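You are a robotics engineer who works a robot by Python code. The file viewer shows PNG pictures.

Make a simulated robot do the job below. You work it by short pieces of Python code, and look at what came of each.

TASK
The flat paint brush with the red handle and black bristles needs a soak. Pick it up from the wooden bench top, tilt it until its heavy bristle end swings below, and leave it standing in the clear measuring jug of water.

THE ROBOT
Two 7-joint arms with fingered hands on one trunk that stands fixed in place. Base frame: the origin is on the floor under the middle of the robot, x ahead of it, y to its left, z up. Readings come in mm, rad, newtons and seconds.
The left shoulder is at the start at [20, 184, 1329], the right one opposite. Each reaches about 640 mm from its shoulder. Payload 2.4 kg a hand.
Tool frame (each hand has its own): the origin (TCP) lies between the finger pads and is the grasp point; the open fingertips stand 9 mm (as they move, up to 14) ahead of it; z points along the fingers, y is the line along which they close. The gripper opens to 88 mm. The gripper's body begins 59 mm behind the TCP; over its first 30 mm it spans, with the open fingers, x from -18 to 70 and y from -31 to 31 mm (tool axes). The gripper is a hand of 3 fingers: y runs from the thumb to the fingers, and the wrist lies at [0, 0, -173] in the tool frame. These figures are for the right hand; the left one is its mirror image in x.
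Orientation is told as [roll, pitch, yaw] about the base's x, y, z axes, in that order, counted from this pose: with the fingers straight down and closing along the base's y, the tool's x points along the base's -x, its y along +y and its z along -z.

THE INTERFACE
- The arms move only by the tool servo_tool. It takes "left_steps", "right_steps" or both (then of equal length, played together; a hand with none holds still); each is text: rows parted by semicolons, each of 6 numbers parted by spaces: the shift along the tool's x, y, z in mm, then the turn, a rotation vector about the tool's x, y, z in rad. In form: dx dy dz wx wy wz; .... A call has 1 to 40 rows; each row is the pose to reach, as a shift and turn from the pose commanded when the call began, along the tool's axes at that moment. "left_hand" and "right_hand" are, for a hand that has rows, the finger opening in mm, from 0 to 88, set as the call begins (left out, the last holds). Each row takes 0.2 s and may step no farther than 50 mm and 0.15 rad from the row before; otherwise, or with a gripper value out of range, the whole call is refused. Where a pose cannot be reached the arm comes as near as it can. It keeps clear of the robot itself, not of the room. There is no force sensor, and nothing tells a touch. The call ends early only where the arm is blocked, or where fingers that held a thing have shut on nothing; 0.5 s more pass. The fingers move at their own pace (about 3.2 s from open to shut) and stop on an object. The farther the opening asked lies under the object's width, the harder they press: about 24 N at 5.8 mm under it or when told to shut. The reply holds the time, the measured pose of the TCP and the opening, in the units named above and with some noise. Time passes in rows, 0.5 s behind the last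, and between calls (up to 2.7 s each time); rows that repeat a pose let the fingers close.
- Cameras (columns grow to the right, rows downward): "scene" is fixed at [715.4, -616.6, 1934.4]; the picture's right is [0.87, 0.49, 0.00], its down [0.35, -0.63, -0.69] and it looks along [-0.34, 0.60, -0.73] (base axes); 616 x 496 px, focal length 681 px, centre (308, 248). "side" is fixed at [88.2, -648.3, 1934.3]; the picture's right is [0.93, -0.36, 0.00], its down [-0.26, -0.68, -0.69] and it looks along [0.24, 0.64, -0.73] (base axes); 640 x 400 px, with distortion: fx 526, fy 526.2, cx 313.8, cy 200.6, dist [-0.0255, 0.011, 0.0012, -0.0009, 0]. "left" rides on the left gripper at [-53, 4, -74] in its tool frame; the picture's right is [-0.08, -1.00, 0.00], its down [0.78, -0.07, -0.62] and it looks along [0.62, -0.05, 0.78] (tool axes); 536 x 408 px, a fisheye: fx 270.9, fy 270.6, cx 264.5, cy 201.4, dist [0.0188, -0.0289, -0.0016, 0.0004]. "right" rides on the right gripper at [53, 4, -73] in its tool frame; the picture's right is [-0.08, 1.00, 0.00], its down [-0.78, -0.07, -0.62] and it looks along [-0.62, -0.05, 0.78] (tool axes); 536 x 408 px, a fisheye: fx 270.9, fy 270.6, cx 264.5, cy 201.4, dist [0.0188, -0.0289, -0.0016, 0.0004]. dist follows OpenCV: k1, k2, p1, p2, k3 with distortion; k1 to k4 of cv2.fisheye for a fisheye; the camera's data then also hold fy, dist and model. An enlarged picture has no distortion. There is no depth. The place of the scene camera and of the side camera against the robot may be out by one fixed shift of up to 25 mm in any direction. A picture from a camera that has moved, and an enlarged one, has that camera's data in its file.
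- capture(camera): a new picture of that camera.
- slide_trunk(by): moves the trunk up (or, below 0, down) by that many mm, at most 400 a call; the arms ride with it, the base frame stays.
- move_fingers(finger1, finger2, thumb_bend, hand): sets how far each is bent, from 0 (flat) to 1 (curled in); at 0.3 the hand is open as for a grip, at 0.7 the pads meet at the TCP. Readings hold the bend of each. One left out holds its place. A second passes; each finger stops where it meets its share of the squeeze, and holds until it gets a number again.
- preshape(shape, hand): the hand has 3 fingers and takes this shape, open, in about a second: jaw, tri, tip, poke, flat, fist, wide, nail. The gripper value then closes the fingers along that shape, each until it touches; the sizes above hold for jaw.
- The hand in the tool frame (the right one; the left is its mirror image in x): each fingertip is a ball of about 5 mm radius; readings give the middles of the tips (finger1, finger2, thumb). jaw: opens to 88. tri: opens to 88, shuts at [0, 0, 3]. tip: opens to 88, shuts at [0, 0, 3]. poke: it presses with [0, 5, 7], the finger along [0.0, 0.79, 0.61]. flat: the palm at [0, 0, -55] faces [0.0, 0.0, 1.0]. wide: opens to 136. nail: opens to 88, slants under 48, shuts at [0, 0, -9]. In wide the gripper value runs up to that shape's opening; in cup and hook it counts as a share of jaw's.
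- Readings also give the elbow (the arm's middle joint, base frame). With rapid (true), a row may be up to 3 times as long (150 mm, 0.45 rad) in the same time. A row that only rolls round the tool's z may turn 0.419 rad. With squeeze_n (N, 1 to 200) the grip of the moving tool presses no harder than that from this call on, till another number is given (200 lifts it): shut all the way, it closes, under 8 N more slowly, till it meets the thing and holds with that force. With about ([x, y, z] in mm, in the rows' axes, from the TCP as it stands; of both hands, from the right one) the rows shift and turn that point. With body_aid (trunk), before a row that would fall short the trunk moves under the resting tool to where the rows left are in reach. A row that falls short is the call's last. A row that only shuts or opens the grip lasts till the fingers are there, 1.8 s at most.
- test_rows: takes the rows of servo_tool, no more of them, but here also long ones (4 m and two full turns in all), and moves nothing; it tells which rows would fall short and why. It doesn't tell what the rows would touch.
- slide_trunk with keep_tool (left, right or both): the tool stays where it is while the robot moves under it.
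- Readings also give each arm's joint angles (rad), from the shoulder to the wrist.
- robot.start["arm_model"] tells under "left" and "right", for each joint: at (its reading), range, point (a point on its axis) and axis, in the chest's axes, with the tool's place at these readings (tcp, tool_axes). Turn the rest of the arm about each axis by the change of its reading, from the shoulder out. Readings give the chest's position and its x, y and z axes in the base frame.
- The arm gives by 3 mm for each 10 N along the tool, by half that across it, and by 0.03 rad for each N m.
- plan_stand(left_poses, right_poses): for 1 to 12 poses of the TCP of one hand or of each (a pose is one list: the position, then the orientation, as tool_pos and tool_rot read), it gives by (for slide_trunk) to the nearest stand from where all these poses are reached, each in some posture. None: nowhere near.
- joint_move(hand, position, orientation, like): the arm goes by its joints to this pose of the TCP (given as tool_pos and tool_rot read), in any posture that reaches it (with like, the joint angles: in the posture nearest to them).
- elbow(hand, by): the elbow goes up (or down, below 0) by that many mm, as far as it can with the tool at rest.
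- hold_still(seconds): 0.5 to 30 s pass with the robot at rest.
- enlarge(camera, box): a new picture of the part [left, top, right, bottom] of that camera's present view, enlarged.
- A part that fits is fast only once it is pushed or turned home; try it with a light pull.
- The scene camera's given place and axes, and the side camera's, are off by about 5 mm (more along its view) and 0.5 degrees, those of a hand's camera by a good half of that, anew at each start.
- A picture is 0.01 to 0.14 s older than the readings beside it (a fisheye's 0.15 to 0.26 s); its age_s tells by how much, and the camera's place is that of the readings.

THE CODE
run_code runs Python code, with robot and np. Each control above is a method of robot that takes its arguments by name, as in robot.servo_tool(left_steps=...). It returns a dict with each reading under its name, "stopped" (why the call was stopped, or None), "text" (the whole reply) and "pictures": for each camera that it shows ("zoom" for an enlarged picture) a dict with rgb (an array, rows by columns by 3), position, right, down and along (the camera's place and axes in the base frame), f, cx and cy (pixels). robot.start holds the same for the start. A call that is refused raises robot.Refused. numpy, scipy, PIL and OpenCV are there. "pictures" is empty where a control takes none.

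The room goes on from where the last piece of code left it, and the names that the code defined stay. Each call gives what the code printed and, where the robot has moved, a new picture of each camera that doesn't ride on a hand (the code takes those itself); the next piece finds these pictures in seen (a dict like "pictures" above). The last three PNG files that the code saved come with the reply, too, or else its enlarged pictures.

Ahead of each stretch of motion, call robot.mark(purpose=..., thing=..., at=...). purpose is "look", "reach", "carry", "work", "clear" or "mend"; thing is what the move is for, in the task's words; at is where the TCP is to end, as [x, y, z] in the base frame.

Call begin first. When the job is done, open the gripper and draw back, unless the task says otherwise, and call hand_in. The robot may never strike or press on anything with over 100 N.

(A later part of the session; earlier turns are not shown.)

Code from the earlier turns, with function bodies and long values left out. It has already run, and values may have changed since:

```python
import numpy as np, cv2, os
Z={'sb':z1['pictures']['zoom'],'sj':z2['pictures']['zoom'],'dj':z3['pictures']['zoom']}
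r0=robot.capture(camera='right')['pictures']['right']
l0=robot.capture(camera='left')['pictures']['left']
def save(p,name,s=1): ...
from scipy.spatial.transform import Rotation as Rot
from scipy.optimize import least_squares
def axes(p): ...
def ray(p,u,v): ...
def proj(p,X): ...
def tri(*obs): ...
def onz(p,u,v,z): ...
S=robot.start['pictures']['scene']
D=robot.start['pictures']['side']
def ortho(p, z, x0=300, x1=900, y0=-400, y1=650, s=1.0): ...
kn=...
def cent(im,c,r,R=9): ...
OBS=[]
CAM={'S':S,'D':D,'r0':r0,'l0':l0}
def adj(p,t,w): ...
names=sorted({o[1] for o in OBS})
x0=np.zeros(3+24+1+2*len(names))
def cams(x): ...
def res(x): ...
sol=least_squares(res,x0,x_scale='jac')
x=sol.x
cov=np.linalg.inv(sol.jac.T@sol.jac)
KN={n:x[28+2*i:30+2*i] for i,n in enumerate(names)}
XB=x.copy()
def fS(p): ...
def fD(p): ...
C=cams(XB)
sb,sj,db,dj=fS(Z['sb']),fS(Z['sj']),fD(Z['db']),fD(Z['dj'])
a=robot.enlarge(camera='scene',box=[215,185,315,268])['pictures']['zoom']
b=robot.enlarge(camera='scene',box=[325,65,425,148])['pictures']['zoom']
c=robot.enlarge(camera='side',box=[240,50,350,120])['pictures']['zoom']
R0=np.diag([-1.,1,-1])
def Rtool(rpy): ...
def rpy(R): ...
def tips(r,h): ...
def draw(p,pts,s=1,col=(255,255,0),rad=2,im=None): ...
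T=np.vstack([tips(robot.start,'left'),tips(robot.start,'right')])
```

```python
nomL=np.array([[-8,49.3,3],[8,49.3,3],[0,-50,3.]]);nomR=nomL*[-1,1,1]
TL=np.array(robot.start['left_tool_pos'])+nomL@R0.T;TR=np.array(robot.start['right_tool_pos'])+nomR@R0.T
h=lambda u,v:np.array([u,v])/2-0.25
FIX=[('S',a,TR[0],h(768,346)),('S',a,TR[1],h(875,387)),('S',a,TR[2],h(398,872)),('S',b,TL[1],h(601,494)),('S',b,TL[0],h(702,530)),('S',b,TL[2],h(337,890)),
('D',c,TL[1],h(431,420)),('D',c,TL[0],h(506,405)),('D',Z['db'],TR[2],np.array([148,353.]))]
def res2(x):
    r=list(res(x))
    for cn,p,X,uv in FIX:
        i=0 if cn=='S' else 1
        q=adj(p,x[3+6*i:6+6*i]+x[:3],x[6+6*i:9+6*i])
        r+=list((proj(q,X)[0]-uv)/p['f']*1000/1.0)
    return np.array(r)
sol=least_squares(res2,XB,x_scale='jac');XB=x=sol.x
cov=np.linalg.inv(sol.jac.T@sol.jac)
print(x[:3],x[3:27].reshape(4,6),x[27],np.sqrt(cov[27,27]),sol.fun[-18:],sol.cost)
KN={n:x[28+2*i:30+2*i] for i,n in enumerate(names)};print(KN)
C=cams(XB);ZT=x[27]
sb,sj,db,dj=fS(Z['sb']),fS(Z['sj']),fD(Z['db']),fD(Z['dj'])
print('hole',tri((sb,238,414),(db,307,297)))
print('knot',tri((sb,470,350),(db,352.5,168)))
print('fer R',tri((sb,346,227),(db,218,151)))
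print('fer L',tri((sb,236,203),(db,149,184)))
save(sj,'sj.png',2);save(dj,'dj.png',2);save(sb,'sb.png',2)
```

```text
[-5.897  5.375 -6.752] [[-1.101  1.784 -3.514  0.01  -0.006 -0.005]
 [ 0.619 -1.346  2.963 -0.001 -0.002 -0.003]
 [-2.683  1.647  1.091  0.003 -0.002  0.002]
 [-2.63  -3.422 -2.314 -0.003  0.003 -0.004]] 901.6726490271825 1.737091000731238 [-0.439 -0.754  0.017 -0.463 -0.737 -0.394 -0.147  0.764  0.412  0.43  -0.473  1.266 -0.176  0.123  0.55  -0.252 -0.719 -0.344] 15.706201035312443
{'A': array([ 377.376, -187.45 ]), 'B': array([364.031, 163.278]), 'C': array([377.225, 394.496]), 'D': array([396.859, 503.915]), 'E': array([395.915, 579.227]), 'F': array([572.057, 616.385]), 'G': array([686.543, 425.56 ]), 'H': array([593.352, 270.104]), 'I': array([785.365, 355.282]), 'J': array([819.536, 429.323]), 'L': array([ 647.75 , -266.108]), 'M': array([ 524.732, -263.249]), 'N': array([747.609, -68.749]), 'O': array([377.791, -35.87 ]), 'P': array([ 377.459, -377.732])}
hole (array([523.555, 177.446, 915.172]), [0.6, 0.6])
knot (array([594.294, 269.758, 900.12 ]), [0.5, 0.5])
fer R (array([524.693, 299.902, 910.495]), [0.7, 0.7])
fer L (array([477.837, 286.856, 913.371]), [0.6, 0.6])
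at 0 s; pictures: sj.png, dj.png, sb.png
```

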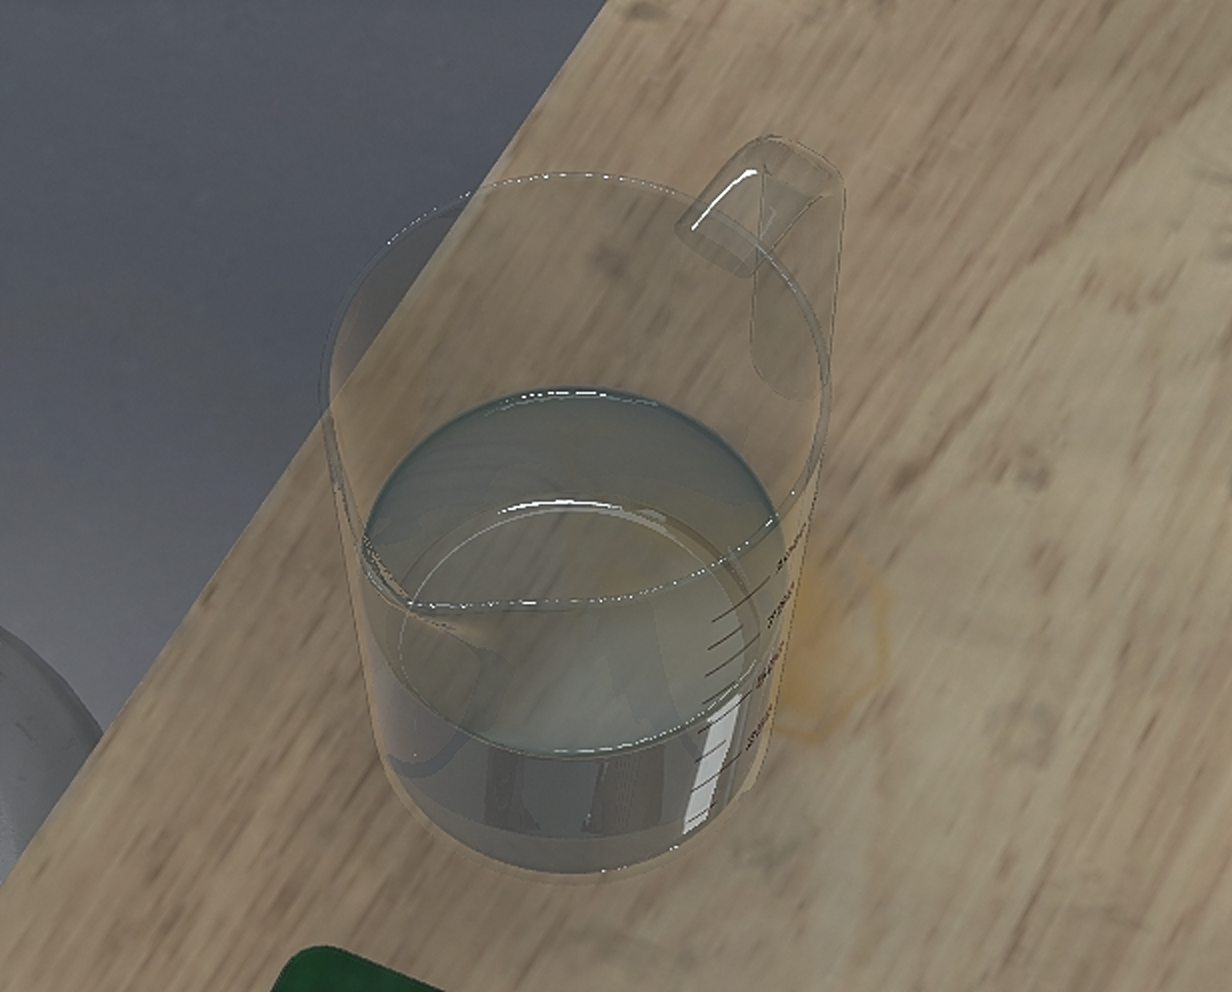

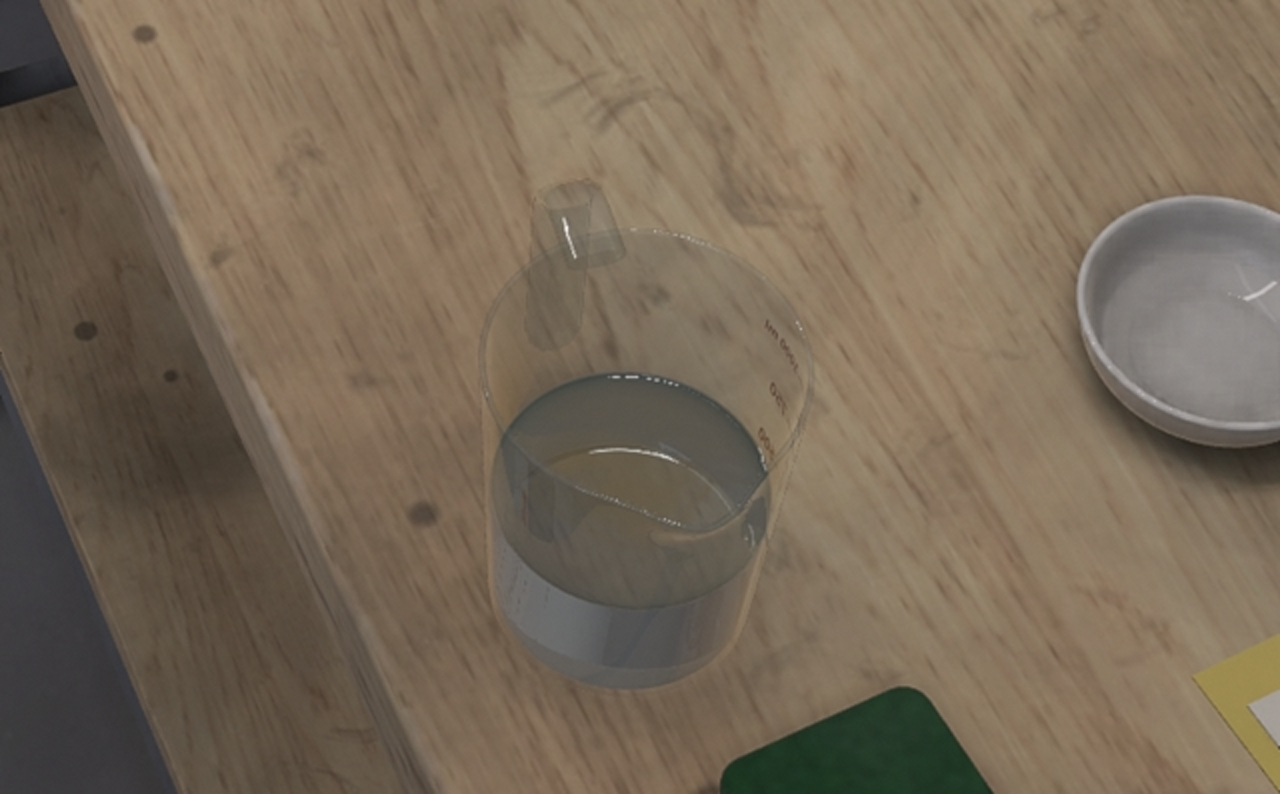

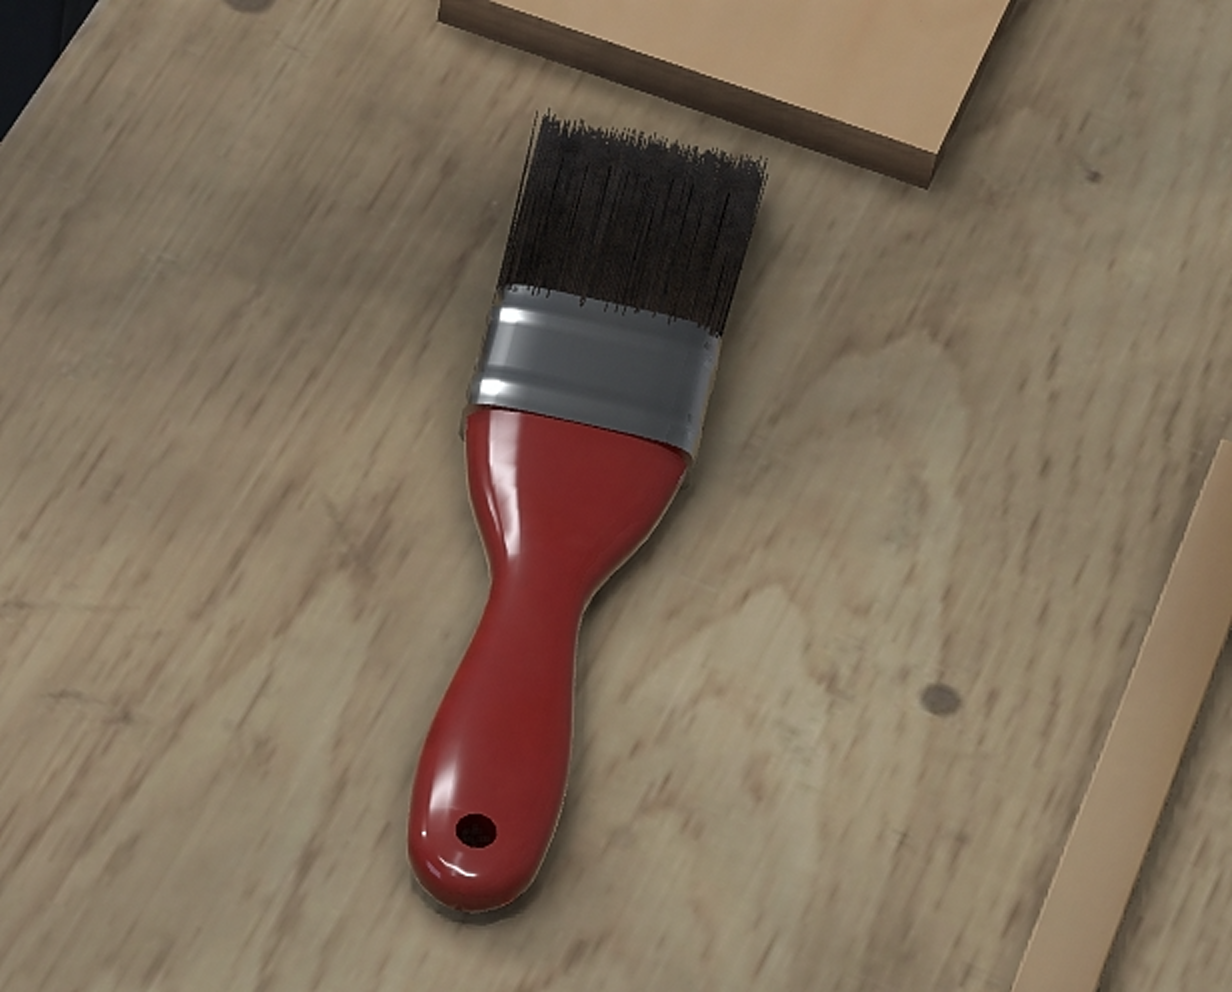

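```python
def fitc(obs,z0,fixz=None):
    def f(x):
        z=fixz if fixz else x[2]
        return [np.hypot(*(onz(p,*h(u,v),z)[:2]-x[:2]))-x[3] for p,pts in obs for u,v in pts]+[1e-4*(x[2]-z0)]
    s=least_squares(f,[425,-80,z0,45]);return s.x,np.abs(s.fun).max()
rim=[(sj,[(322,380),(345,300),(388,243),(470,192),(575,174),(670,192),(760,245),(800,296),(826,380),(815,455),(793,494),(745,545),(690,577)]),(dj,[(482,365),(495,305),(530,262),(660,232),(720,250),(800,326),(813,380),(800,435)])]
wat=[(sj,[(580,387),(480,408),(400,470),(700,425),(770,510),(580,757),(680,732),(470,730)]),(dj,[(630,373),(540,400),(505,435),(740,420),(635,608),(550,583),(720,585)])]
bas=[(sj,[(575,885),(470,860),(400,800),(680,855),(750,795)]),(dj,[(625,695),(550,678),(500,628),(700,672),(742,635)])]
print('rim',fitc(rim,1030));print('water',fitc(wat,960));print('base',fitc(bas,901,901))
# brush ortho
im=ortho(sb,908,440,570,140,410,4);save(im,'bo.png')
red=(im[...,0].astype(int)>1.55*im[...,1])&(im[...,0]>50)
n,lab,st,_=cv2.connectedComponentsWithStats(red.astype(np.uint8));k=1+np.argmax(st[1:,4])
cn=max(cv2.findContours((lab==k).astype(np.uint8),cv2.RETR_EXTERNAL,cv2.CHAIN_APPROX_NONE)[0],key=len)[:,0]
P=np.stack([570-cn[:,1]/4,410-cn[:,0]/4],1)
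tipc=(onz(sb,*h(538,112),911)+onz(sb,*h(767,158),911))/2;hole=tri((sb,238,414.7),(db,307,297))[0]
u=(tipc-hole)[:2];print(tipc,hole,np.linalg.norm(u));u/=np.linalg.norm(u);nn=np.array([u[1],-u[0]]);print(u,np.degrees(np.arctan2(-u[0],u[1])))
s=(P-hole[:2])@u;t=(P-hole[:2])@nn;print(s.min(),s.max())
for s0 in range(-15,120,8):
    m=abs(s-s0)<1;print(s0,round(t[m].min(),1),round(t[m].max(),1),round(t[m].max()-t[m].min(),1))
```

```text
rim (array([ 421.266,  -78.229, 1009.896,   44.257]), np.float64(1.1801774575600064))
water (array([421.65 , -77.997, 949.539,  38.607]), np.float64(0.9181940564506021))
base (array([421.358, -76.688, 901.   ,  38.141]), np.float64(1.080520777751076))
[481.296 387.785 911.   ] [523.629 177.47  914.927] 214.53283586474979
[-0.197  0.98 ] 11.38076111546379
-15.145124442967534 125.16701406836172
-15 -3.7 3.1 6.9
-7 -11.3 11.4 22.7
1 -13.6 13.6 27.2
9 -14.6 14.6 29.2
17 -15.2 15.1 30.2
25 -15.1 15.0 30.1
33 -14.6 14.5 29.1
41 -13.5 13.3 26.8
49 -12.1 12.0 24.1
57 -11.0 10.8 21.8
65 -10.0 10.0 20.0
73 -10.0 10.0 20.0
81 -12.3 12.5 24.8
89 -16.0 16.2 32.2
97 -19.3 19.3 38.6
105 -21.5 21.7 43.1
113 -23.4 23.4 46.8
at 0 s; pictures: bo.png
```

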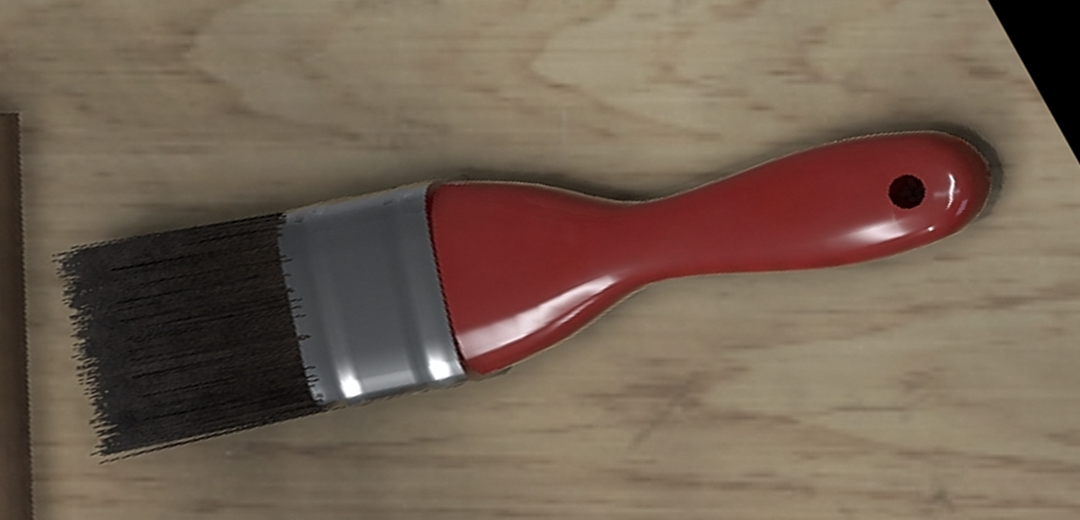

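```python
JUG=np.array([421.4,-78.]);ZT=901.
U=np.array([u[0],u[1],0]);N=np.array([u[1],-u[0],0]);UP=np.array([0,0,1.])
G=np.array([*(hole[:2]+62*u),ZT+7]);print(G)
def Rgrasp(al):
    al=np.radians(al);z=N*np.sin(al)-UP*np.cos(al);y=N*np.cos(al)+UP*np.sin(al);return np.stack([U,y,z],1)
print(np.linalg.det(Rgrasp(10)))
for al in (0,6,8,10,12,14,16):
    R=Rgrasp(al);p=G-R@[0,8,6]
    w=p-173*R[:,2]
    try:r=robot.plan_stand(left_poses=[[*map(float,p),*map(float,rpy(R))]])['text']
    except Exception as e:r=str(e)
    print(al,p,w,np.hypot(w[0]-19.8,w[1]-184.6),r)
# box on the left hand
print(tri((fS(b),*h(253,165)),(fD(c),*h(343,274))))
```

```text
[511.395 238.251 908.   ]
0.9999999999999998
0 [503.552 236.672 914.   ] [ 503.552  236.672 1087.   ] 486.5469042614129 by: None
6 [502.98  236.557 913.131] [ 485.253  232.989 1085.183] 467.96115562982067 by: None
8 [502.81  236.523 912.828] [ 479.207  231.772 1084.145] 461.822001326101 by: None
10 [502.65  236.491 912.52 ] [ 473.2    230.563 1082.891] 455.723421674028 by: None
12 [502.501 236.461 912.206] [ 467.239  229.363 1081.425] 449.67286098321523 by: None
14 [502.362 236.433 911.886] [ 461.333  228.174 1079.748] 443.6777025643901 by: None
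16 [502.235 236.407 911.562] [ 455.487  226.998 1077.861] 437.74525948937605 by: None
(array([ 321.949,  221.428, 1347.53 ]), [0.3, 0.3])
at 0 s; pictures: scene, side
```

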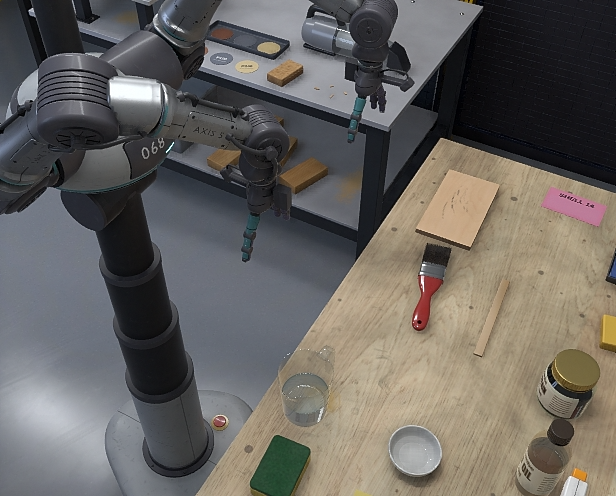

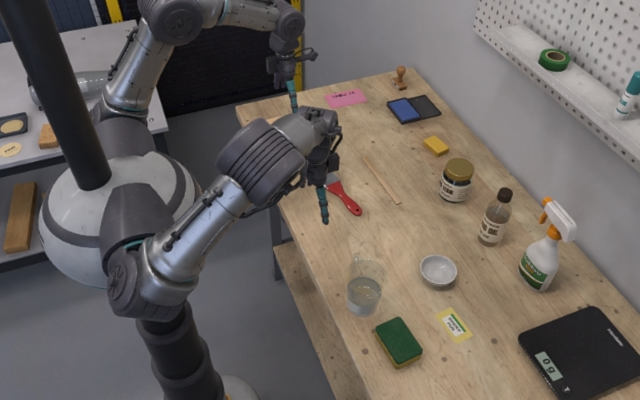

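```python
CMD={hd:(np.array(robot.start[hd+'_tool_pos']),Rtool(robot.start[hd+'_tool_rot'])) for hd in('left','right')}
def rows(hd,poses):
    p0,Ra=CMD[hd]
    return '; '.join(' '.join('%.2f'%v for v in Ra.T@(p-p0))+' '+' '.join('%.4f'%v for v in Rot.from_matrix(Ra.T@R).as_rotvec()) for p,R in poses)
for al in (6,8,10,12,14,16,20):
    R=Rgrasp(al);p=G-R@[0,8,6]
    r=robot.test_rows(left_steps=rows('left',[(p+[0,0,247+60],R),(p+[0,0,247],R)]))
    print(al,r['text'])
for al in (18,20,25,30):
    R=Rgrasp(al);p=G-R@[0,8,6]
    print(al,robot.plan_stand(left_poses=[[*map(float,p),*map(float,rpy(R))]])['text'])
```

```text
6 left hand would fall short: row 1, 2 (row 1: the arm is stretched; short by 10.0 mm and 0.087 rad; no clear posture reaches the last pose from here; it does with the tool turned by [0.052, -0.262, 0.0] rad about the base axes; with body_aid the robot looks for a place from which the rows are in reach)
left fingertips at the last pose, as now bent (base frame): [[552.0, 239.0, 1163.0], [549.0, 255.0, 1163.0], [454.0, 227.0, 1152.0]]
8 every row is in reach
left fingertips at the last pose, as now bent (base frame): [[551.0, 239.0, 1164.0], [548.0, 255.0, 1164.0], [454.0, 227.0, 1150.0]]
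10 every row is in reach
left fingertips at the last pose, as now bent (base frame): [[551.0, 239.0, 1166.0], [548.0, 255.0, 1166.0], [454.0, 227.0, 1148.0]]
12 every row is in reach
left fingertips at the last pose, as now bent (base frame): [[551.0, 239.0, 1167.0], [548.0, 254.0, 1167.0], [454.0, 227.0, 1146.0]]
14 every row is in reach
left fingertips at the last pose, as now bent (base frame): [[550.0, 239.0, 1168.0], [547.0, 254.0, 1168.0], [455.0, 227.0, 1144.0]]
16 every row is in reach
left fingertips at the last pose, as now bent (base frame): [[550.0, 239.0, 1170.0], [547.0, 254.0, 1170.0], [455.0, 228.0, 1142.0]]
20 every row is in reach
left fingertips at the last pose, as now bent (base frame): [[549.0, 238.0, 1172.0], [546.0, 254.0, 1172.0], [456.0, 228.0, 1138.0]]
18 by: -200.0
20 by: -200.0
25 by: -200.0
30 by: -300.0
at 0 s; pictures: scene, side
```

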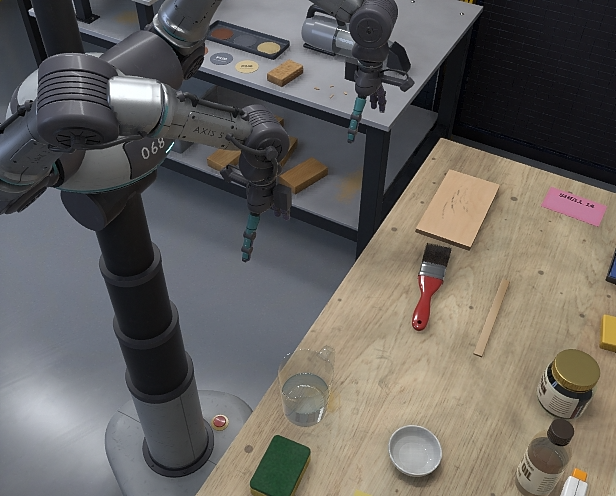

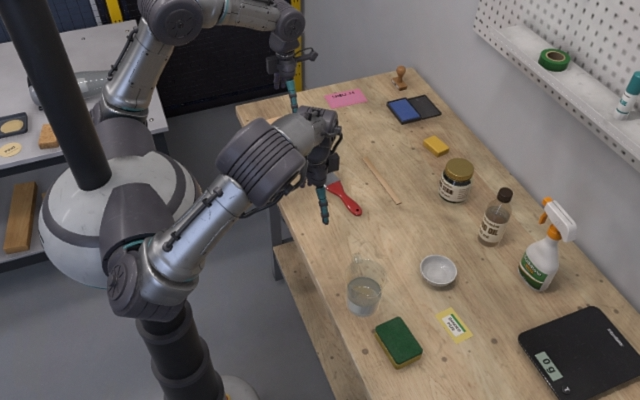

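```python
from scipy.spatial.transform import Slerp
def interp(A,B,n,ease=True):
    t=np.arange(1,n+1)/n
    if ease: t=0.5*t+0.5*(3*t**2-2*t**3)
    sl=Slerp([0,1],Rot.from_matrix([A[1],B[1]]))
    return [(A[0]+(B[0]-A[0])*k,sl(min(k,1)).as_matrix()) for k in t]
def Rplace(lean,az=-40):
    d=np.array([np.cos(np.radians(az)),np.sin(np.radians(az)),0]);l=np.radians(lean)
    x=-(d*np.sin(l)+UP*np.cos(l));z=d*np.cos(l)-UP*np.sin(l)
    return np.stack([x,np.cross(z,x),z],1)
DZ=np.array([0,0,245.])
RP=(np.array([245,-300,1010.]),Rtool([0,-0.2,0.45]))
print(RP[1][:,2],proj(C['D'],[RP[0],RP[0]-173*RP[1][:,2],[*JUG,1010],[*JUG,901]]),proj(C['S'],[RP[0],RP[0]-173*RP[1][:,2]]))
Rg=Rgrasp(10.5);pg=G-Rg@[0,8,6]
L=[(pg+[0,0,55],Rg),(pg,Rg),(pg+[-15,0,80],Rg),(np.array([450,50,1180.]),Rplace(30,-60)),(np.array([*JUG,1190.]),Rplace(3)),(np.array([452,-104,1045.]),Rplace(24))]
r=robot.test_rows(left_steps=rows('left',[(p+DZ,R) for p,R in L]),right_steps=rows('right',[(RP[0]+DZ,RP[1])]*len(L)))
print(r['text'])
```

```text
[ 0.179  0.086 -0.98 ] [[328.227 401.365]
 [315.432 371.975]
 [365.868 275.524]
 [362.296 303.449]] [[126.851 434.744]
 [ 76.541 368.327]]
every row is in reach
left fingertips at the last pose, as now bent (base frame): [[487.0, -70.0, 1297.0], [482.0, -66.0, 1282.0], [421.0, -143.0, 1290.0]]
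right fingertips at the last pose, as now bent (base frame): [[217.0, -259.0, 1250.0], [232.0, -252.0, 1253.0], [267.0, -345.0, 1253.0]]
at 0 s; pictures: scene, side
```

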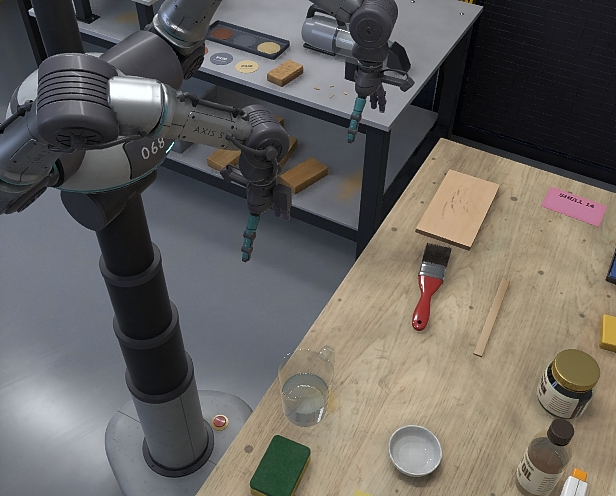

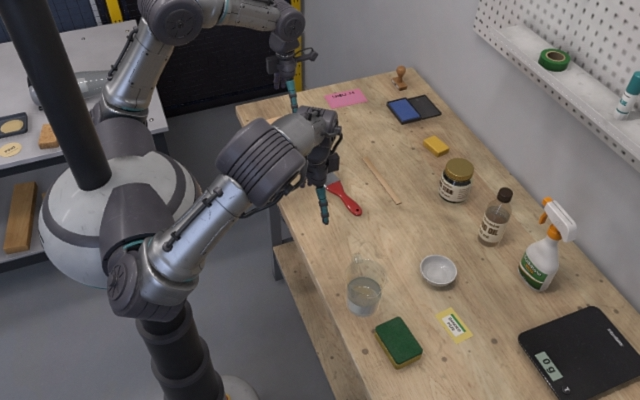

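```python
def go(left=None,right=None,**kw):
    a={}
    if left: a['left_steps']=rows('left',left)
    if right: a['right_steps']=rows('right',right)
    r=robot.servo_tool(**a,**kw)
    for hd,pp in(('left',left),('right',right)):
        if pp: CMD[hd]=pp[-1] if not r['stopped'] else (np.array(r[hd+'_tool_pos']),Rtool(r[hd+'_tool_rot']))
    print(r['text']);return r
robot.mark(purpose='reach',thing='paint brush with the red handle',at=[float(v) for v in pg])
pre=(pg+[0,0,45]+DZ,Rg)
r1=go(interp(CMD['left'],pre,13),interp(CMD['right'],(RP[0]+DZ,RP[1]),13),left_hand=52)
print(pre[0],rpy(Rg))
l1=robot.capture(camera='left')['pictures']['left'];rr1=robot.capture(camera='right')['pictures']['right']
save(l1,'l1.png',2);save(rr1,'r1.png',2)
```

```text
time: 3.1
left_tool_pos: [501.5, 235.2, 1202.7]
left_tool_rot: [0.184, -0.003, -1.376]
left_opening: 51.6
left_shape: jaw
left_bend: [0.46, 0.46, 0.47]
left_fingertips: [[-8.1, 30.5, 4.2], [7.6, 31.2, 4.0], [-0.6, -31.9, 3.0]]
left_joint angles: [1.958, 0.143, 0.122, 0.604, -0.195, -1.175, 0.154]
left_elbow: [247.3, 217.3, 1395.7]
right_tool_pos: [244.9, -299.5, 1255.0]
right_tool_rot: [0.003, -0.202, 0.451]
right_opening: 88.2
right_shape: jaw
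right_bend: [0.3, 0.3, 0.3]
right_fingertips: [[7.3, 48.6, 3.4], [-7.7, 49.0, 3.8], [-0.3, -50.2, 2.8]]
right_joint angles: [2.951, 1.599, 0.661, 2.217, -1.342, -1.765, -1.346]
right_elbow: [42.9, -427.3, 1334.7]
left joints allow a turn about the tool's z of: [3.316, -2.967]
right joints allow a turn about the tool's z of: [4.189, -1.571]
trunk travel left (down, up): [-542.0, 288.0]
chest position: [0.1, 0.2, 1328.4]
chest axes: [[1.0, 0.0, -0.0002], [0.0, 1.0, 0.0], [0.0002, 0.0, 1.0]]
[ 502.612  236.483 1202.442] [ 0.183  0.    -1.372]
at 3 s; pictures: scene, side, l1.png, r1.png
```

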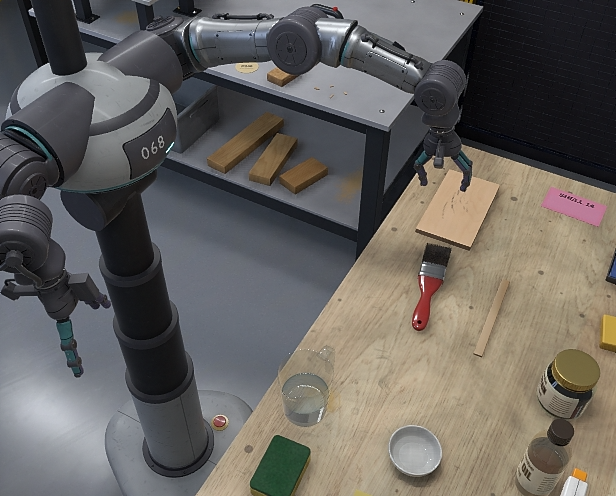

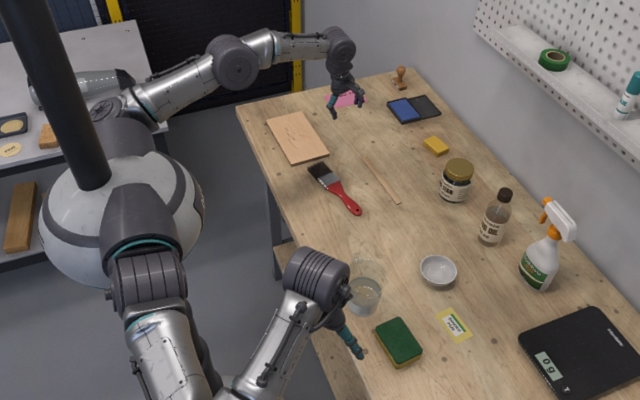

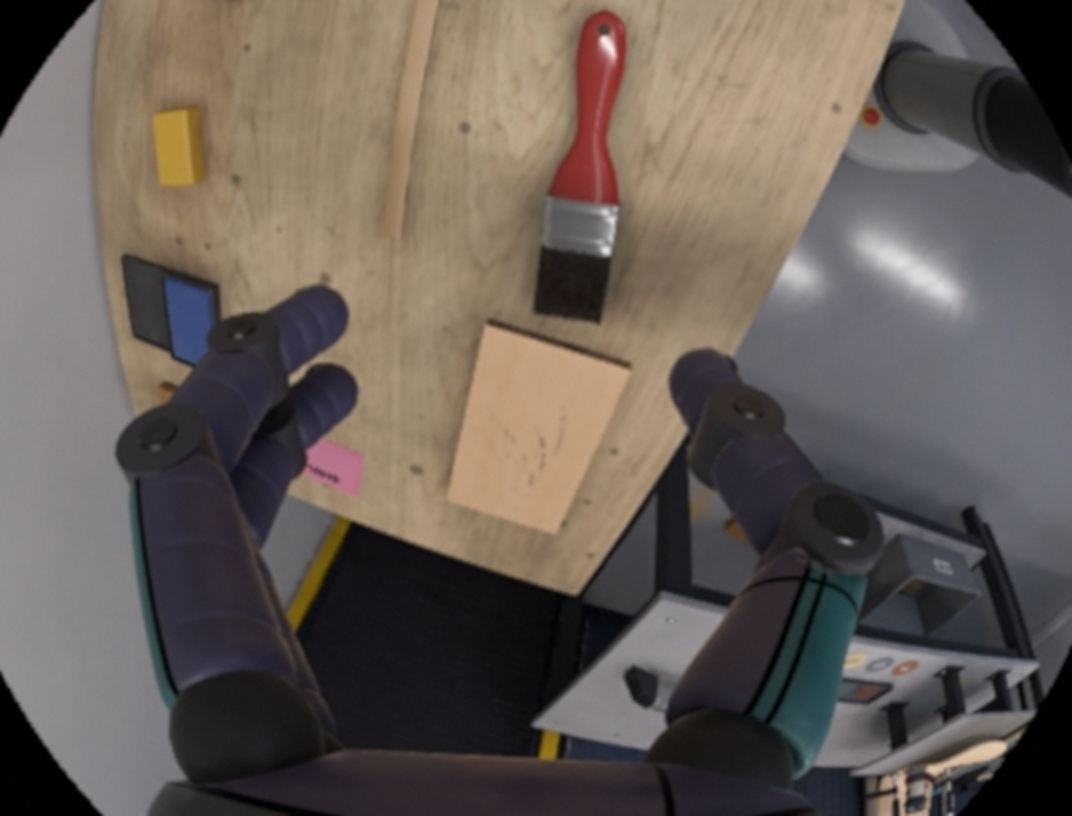

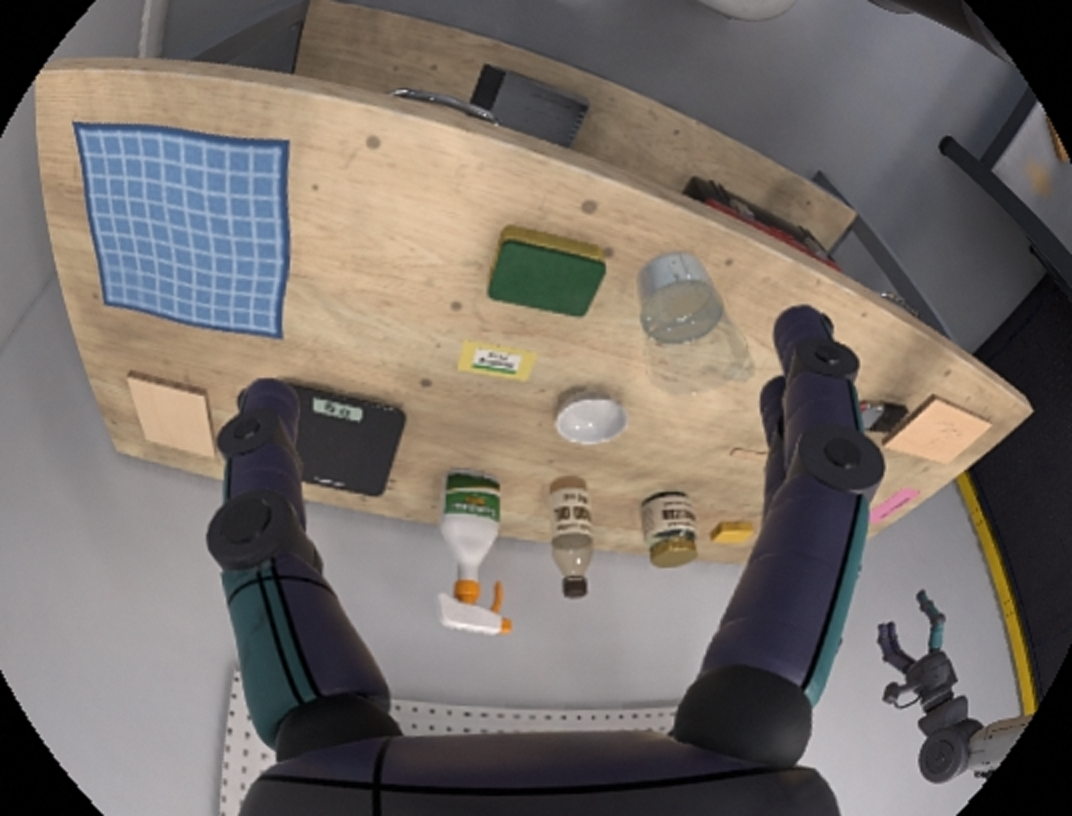

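```python
e1=robot.enlarge(camera='scene',box=[390,115,495,200])['pictures']['zoom']
e2=robot.enlarge(camera='side',box=[290,60,400,130])['pictures']['zoom']
e3=robot.enlarge(camera='side',box=[280,150,390,220])['pictures']['zoom']
print('hole',tri((l1,*h(604,30)),(sb,238,414.7),(db,307,297)))
r2=robot.slide_trunk(by=-245);print(r2['text'])
CMD['left']=(CMD['left'][0]-DZ,CMD['left'][1]);CMD['right']=(CMD['right'][0]-DZ,CMD['right'][1])
l2=robot.capture(camera='left')['pictures']['left'];rr2=robot.capture(camera='right')['pictures']['right']
save(draw(fS(e1),tips(r1,'left'),2),'e1.png');save(l2,'l2.png',2);save(rr2,'r2.png',2)
```

```text
hole (array([524.401, 175.272, 917.352]), [2.1, 0.7, 1.8])
time: 6.7
left_tool_pos: [502.4, 236.0, 958.7]
left_tool_rot: [0.186, -0.003, -1.372]
left_opening: 51.6
left_shape: jaw
left_bend: [0.46, 0.46, 0.47]
left_fingertips: [[-8.1, 30.5, 4.2], [7.6, 31.2, 4.0], [-0.6, -31.9, 3.0]]
left_joint angles: [1.96, 0.147, 0.138, 0.607, -0.216, -1.176, 0.164]
left_elbow: [246.3, 215.4, 1150.7]
right_tool_pos: [245.8, -299.4, 1008.9]
right_tool_rot: [0.001, -0.2, 0.451]
right_opening: 88.2
right_shape: jaw
right_bend: [0.3, 0.3, 0.3]
right_fingertips: [[7.3, 48.6, 3.4], [-7.7, 49.0, 3.8], [-0.3, -50.2, 2.8]]
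right_joint angles: [2.929, 1.593, 0.679, 2.217, -1.342, -1.758, -1.346]
right_elbow: [43.7, -425.4, 1089.3]
trunk travel left (down, up): [-297.0, 533.0]
chest position: [-0.3, -0.9, 1083.3]
chest axes: [[1.0, 0.0, -0.0003], [0.0, 1.0, 0.0001], [0.0003, -0.0001, 1.0]]
at 7 s; pictures: scene, side, e1.png, l2.png, r2.png
```

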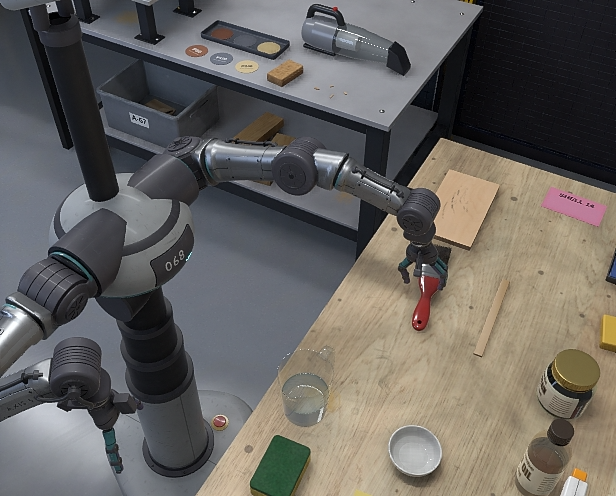

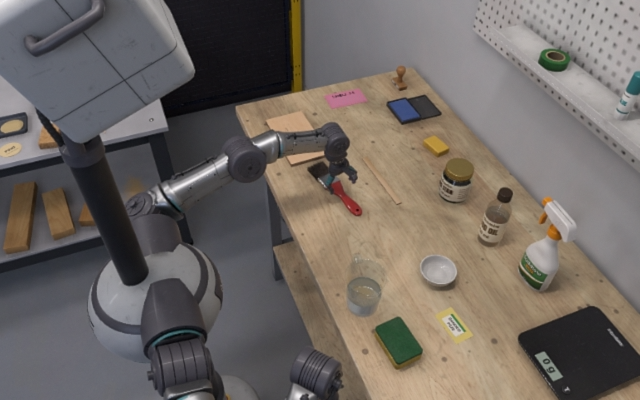

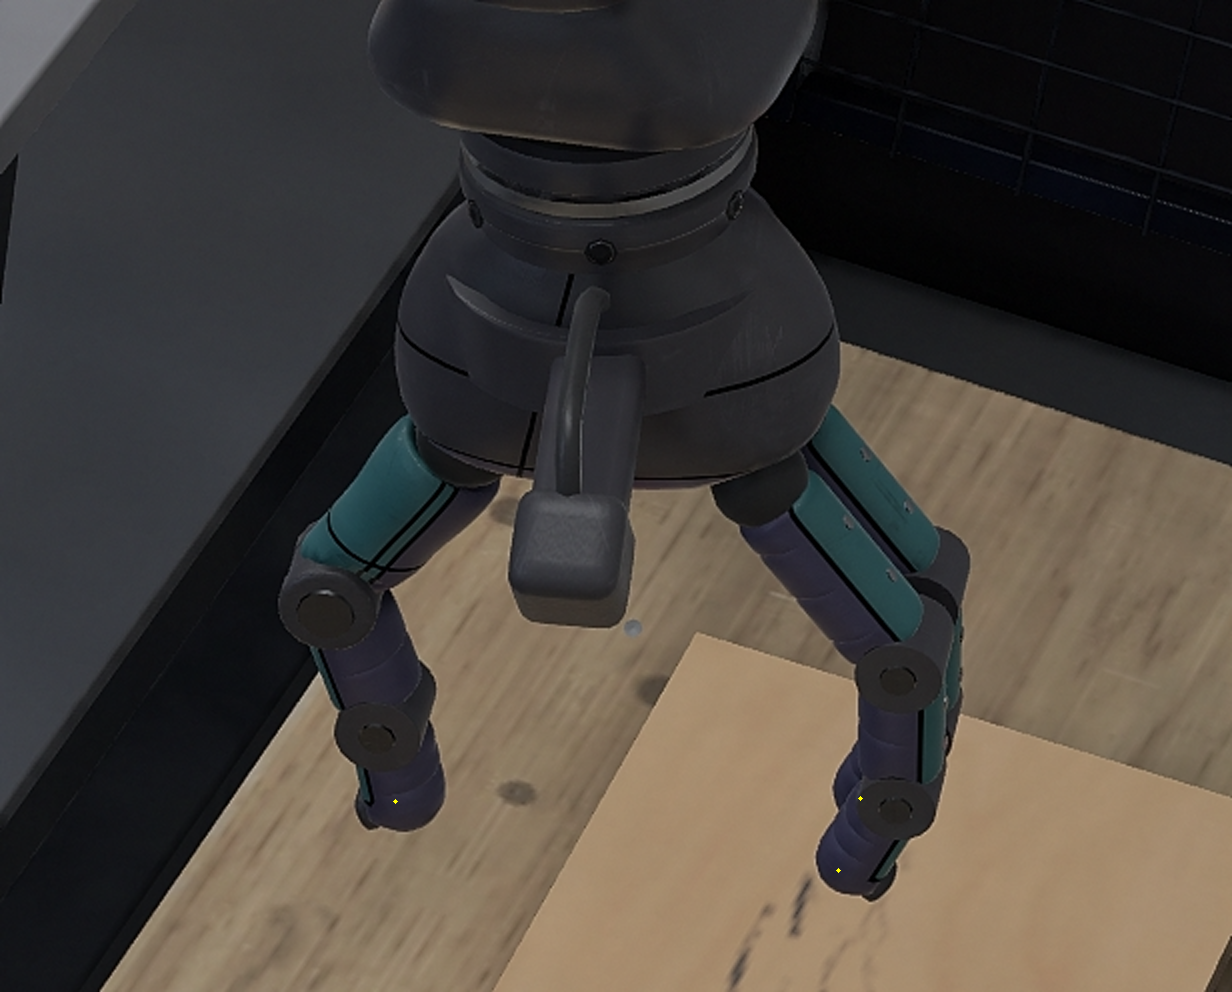

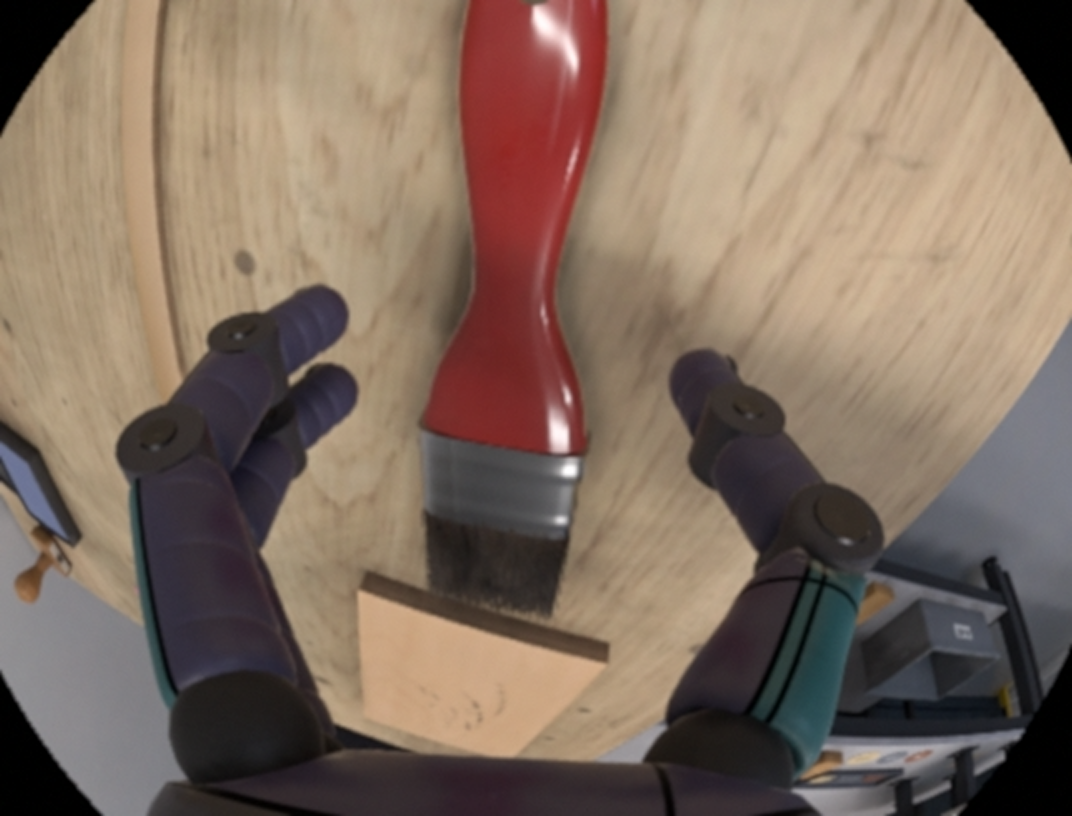

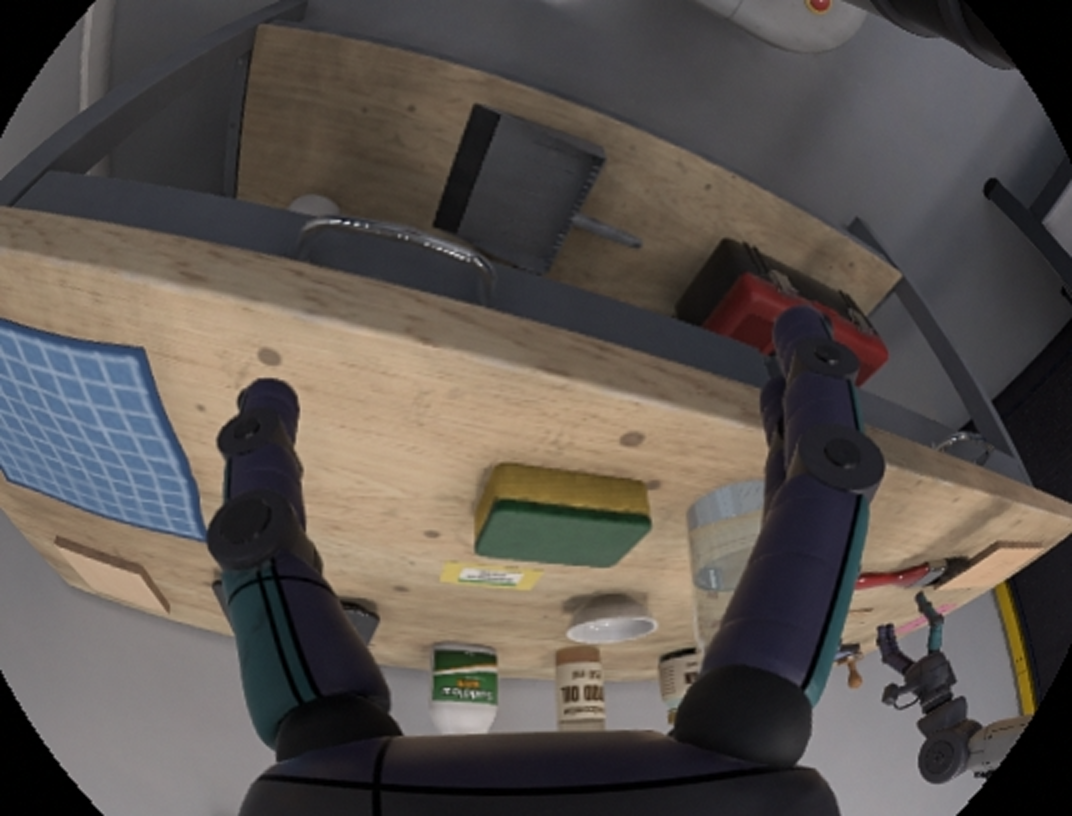

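```python
f1=robot.enlarge(camera='scene',box=[375,235,480,320])['pictures']['zoom']
f2=robot.enlarge(camera='side',box=[285,150,395,220])['pictures']['zoom']
f3=robot.enlarge(camera='right',box=[410,260,510,340])['pictures']['zoom']
T=tips(r2,'left');print(T)
save(draw(fS(f1),T,2),'f1.png');save(draw(fD(f2),T,2),'f2.png')
prof=[(s0,w) for s0,w in [(1,13.6),(9,14.6),(17,15.1),(25,15),(33,14.5),(41,13.4),(49,12),(57,10.9),(65,10),(73,10),(81,12.4),(89,16.1),(97,19.3),(105,21.6),(113,23.4)]]
OUT=np.array([[*(hole[:2]+s0*u+sg*w*nn),908] for s0,w in prof for sg in(-1,1)])
save(draw(l2,np.vstack([T,OUT,[*KN['H'],ZT],G]),2),'l2.png')
print('H',tri((l1,*h(465,128)),(l2,*h(245,262))), tri((l2,*h(245,262)),(sb,470,350),(db,352.5,168)))
print('A',tri((rr1,*h(589,207)),(rr2,*h(632,439)),(r0,*h(331,207))))
print('P',tri((rr1,*h(373,142)),(rr2,*h(269,356)),(r0,*h(151,249))))
```

```text
[[534.144 234.137 960.237]
 [531.681 249.657 960.516]
 [472.335 229.304 949.854]]
H (array([595.856, 267.559, 906.529]), [0.5, 0.5]) (array([594.437, 267.272, 904.367]), [2.4, 0.4, 2.3])
A (array([ 377.181, -188.896,  901.151]), [1.5, 0.6, 1.1])
P (array([ 376.418, -377.462,  902.995]), [1.0, 1.0, 1.9])
at 7 s; pictures: f1.png, f2.png, l2.png
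```

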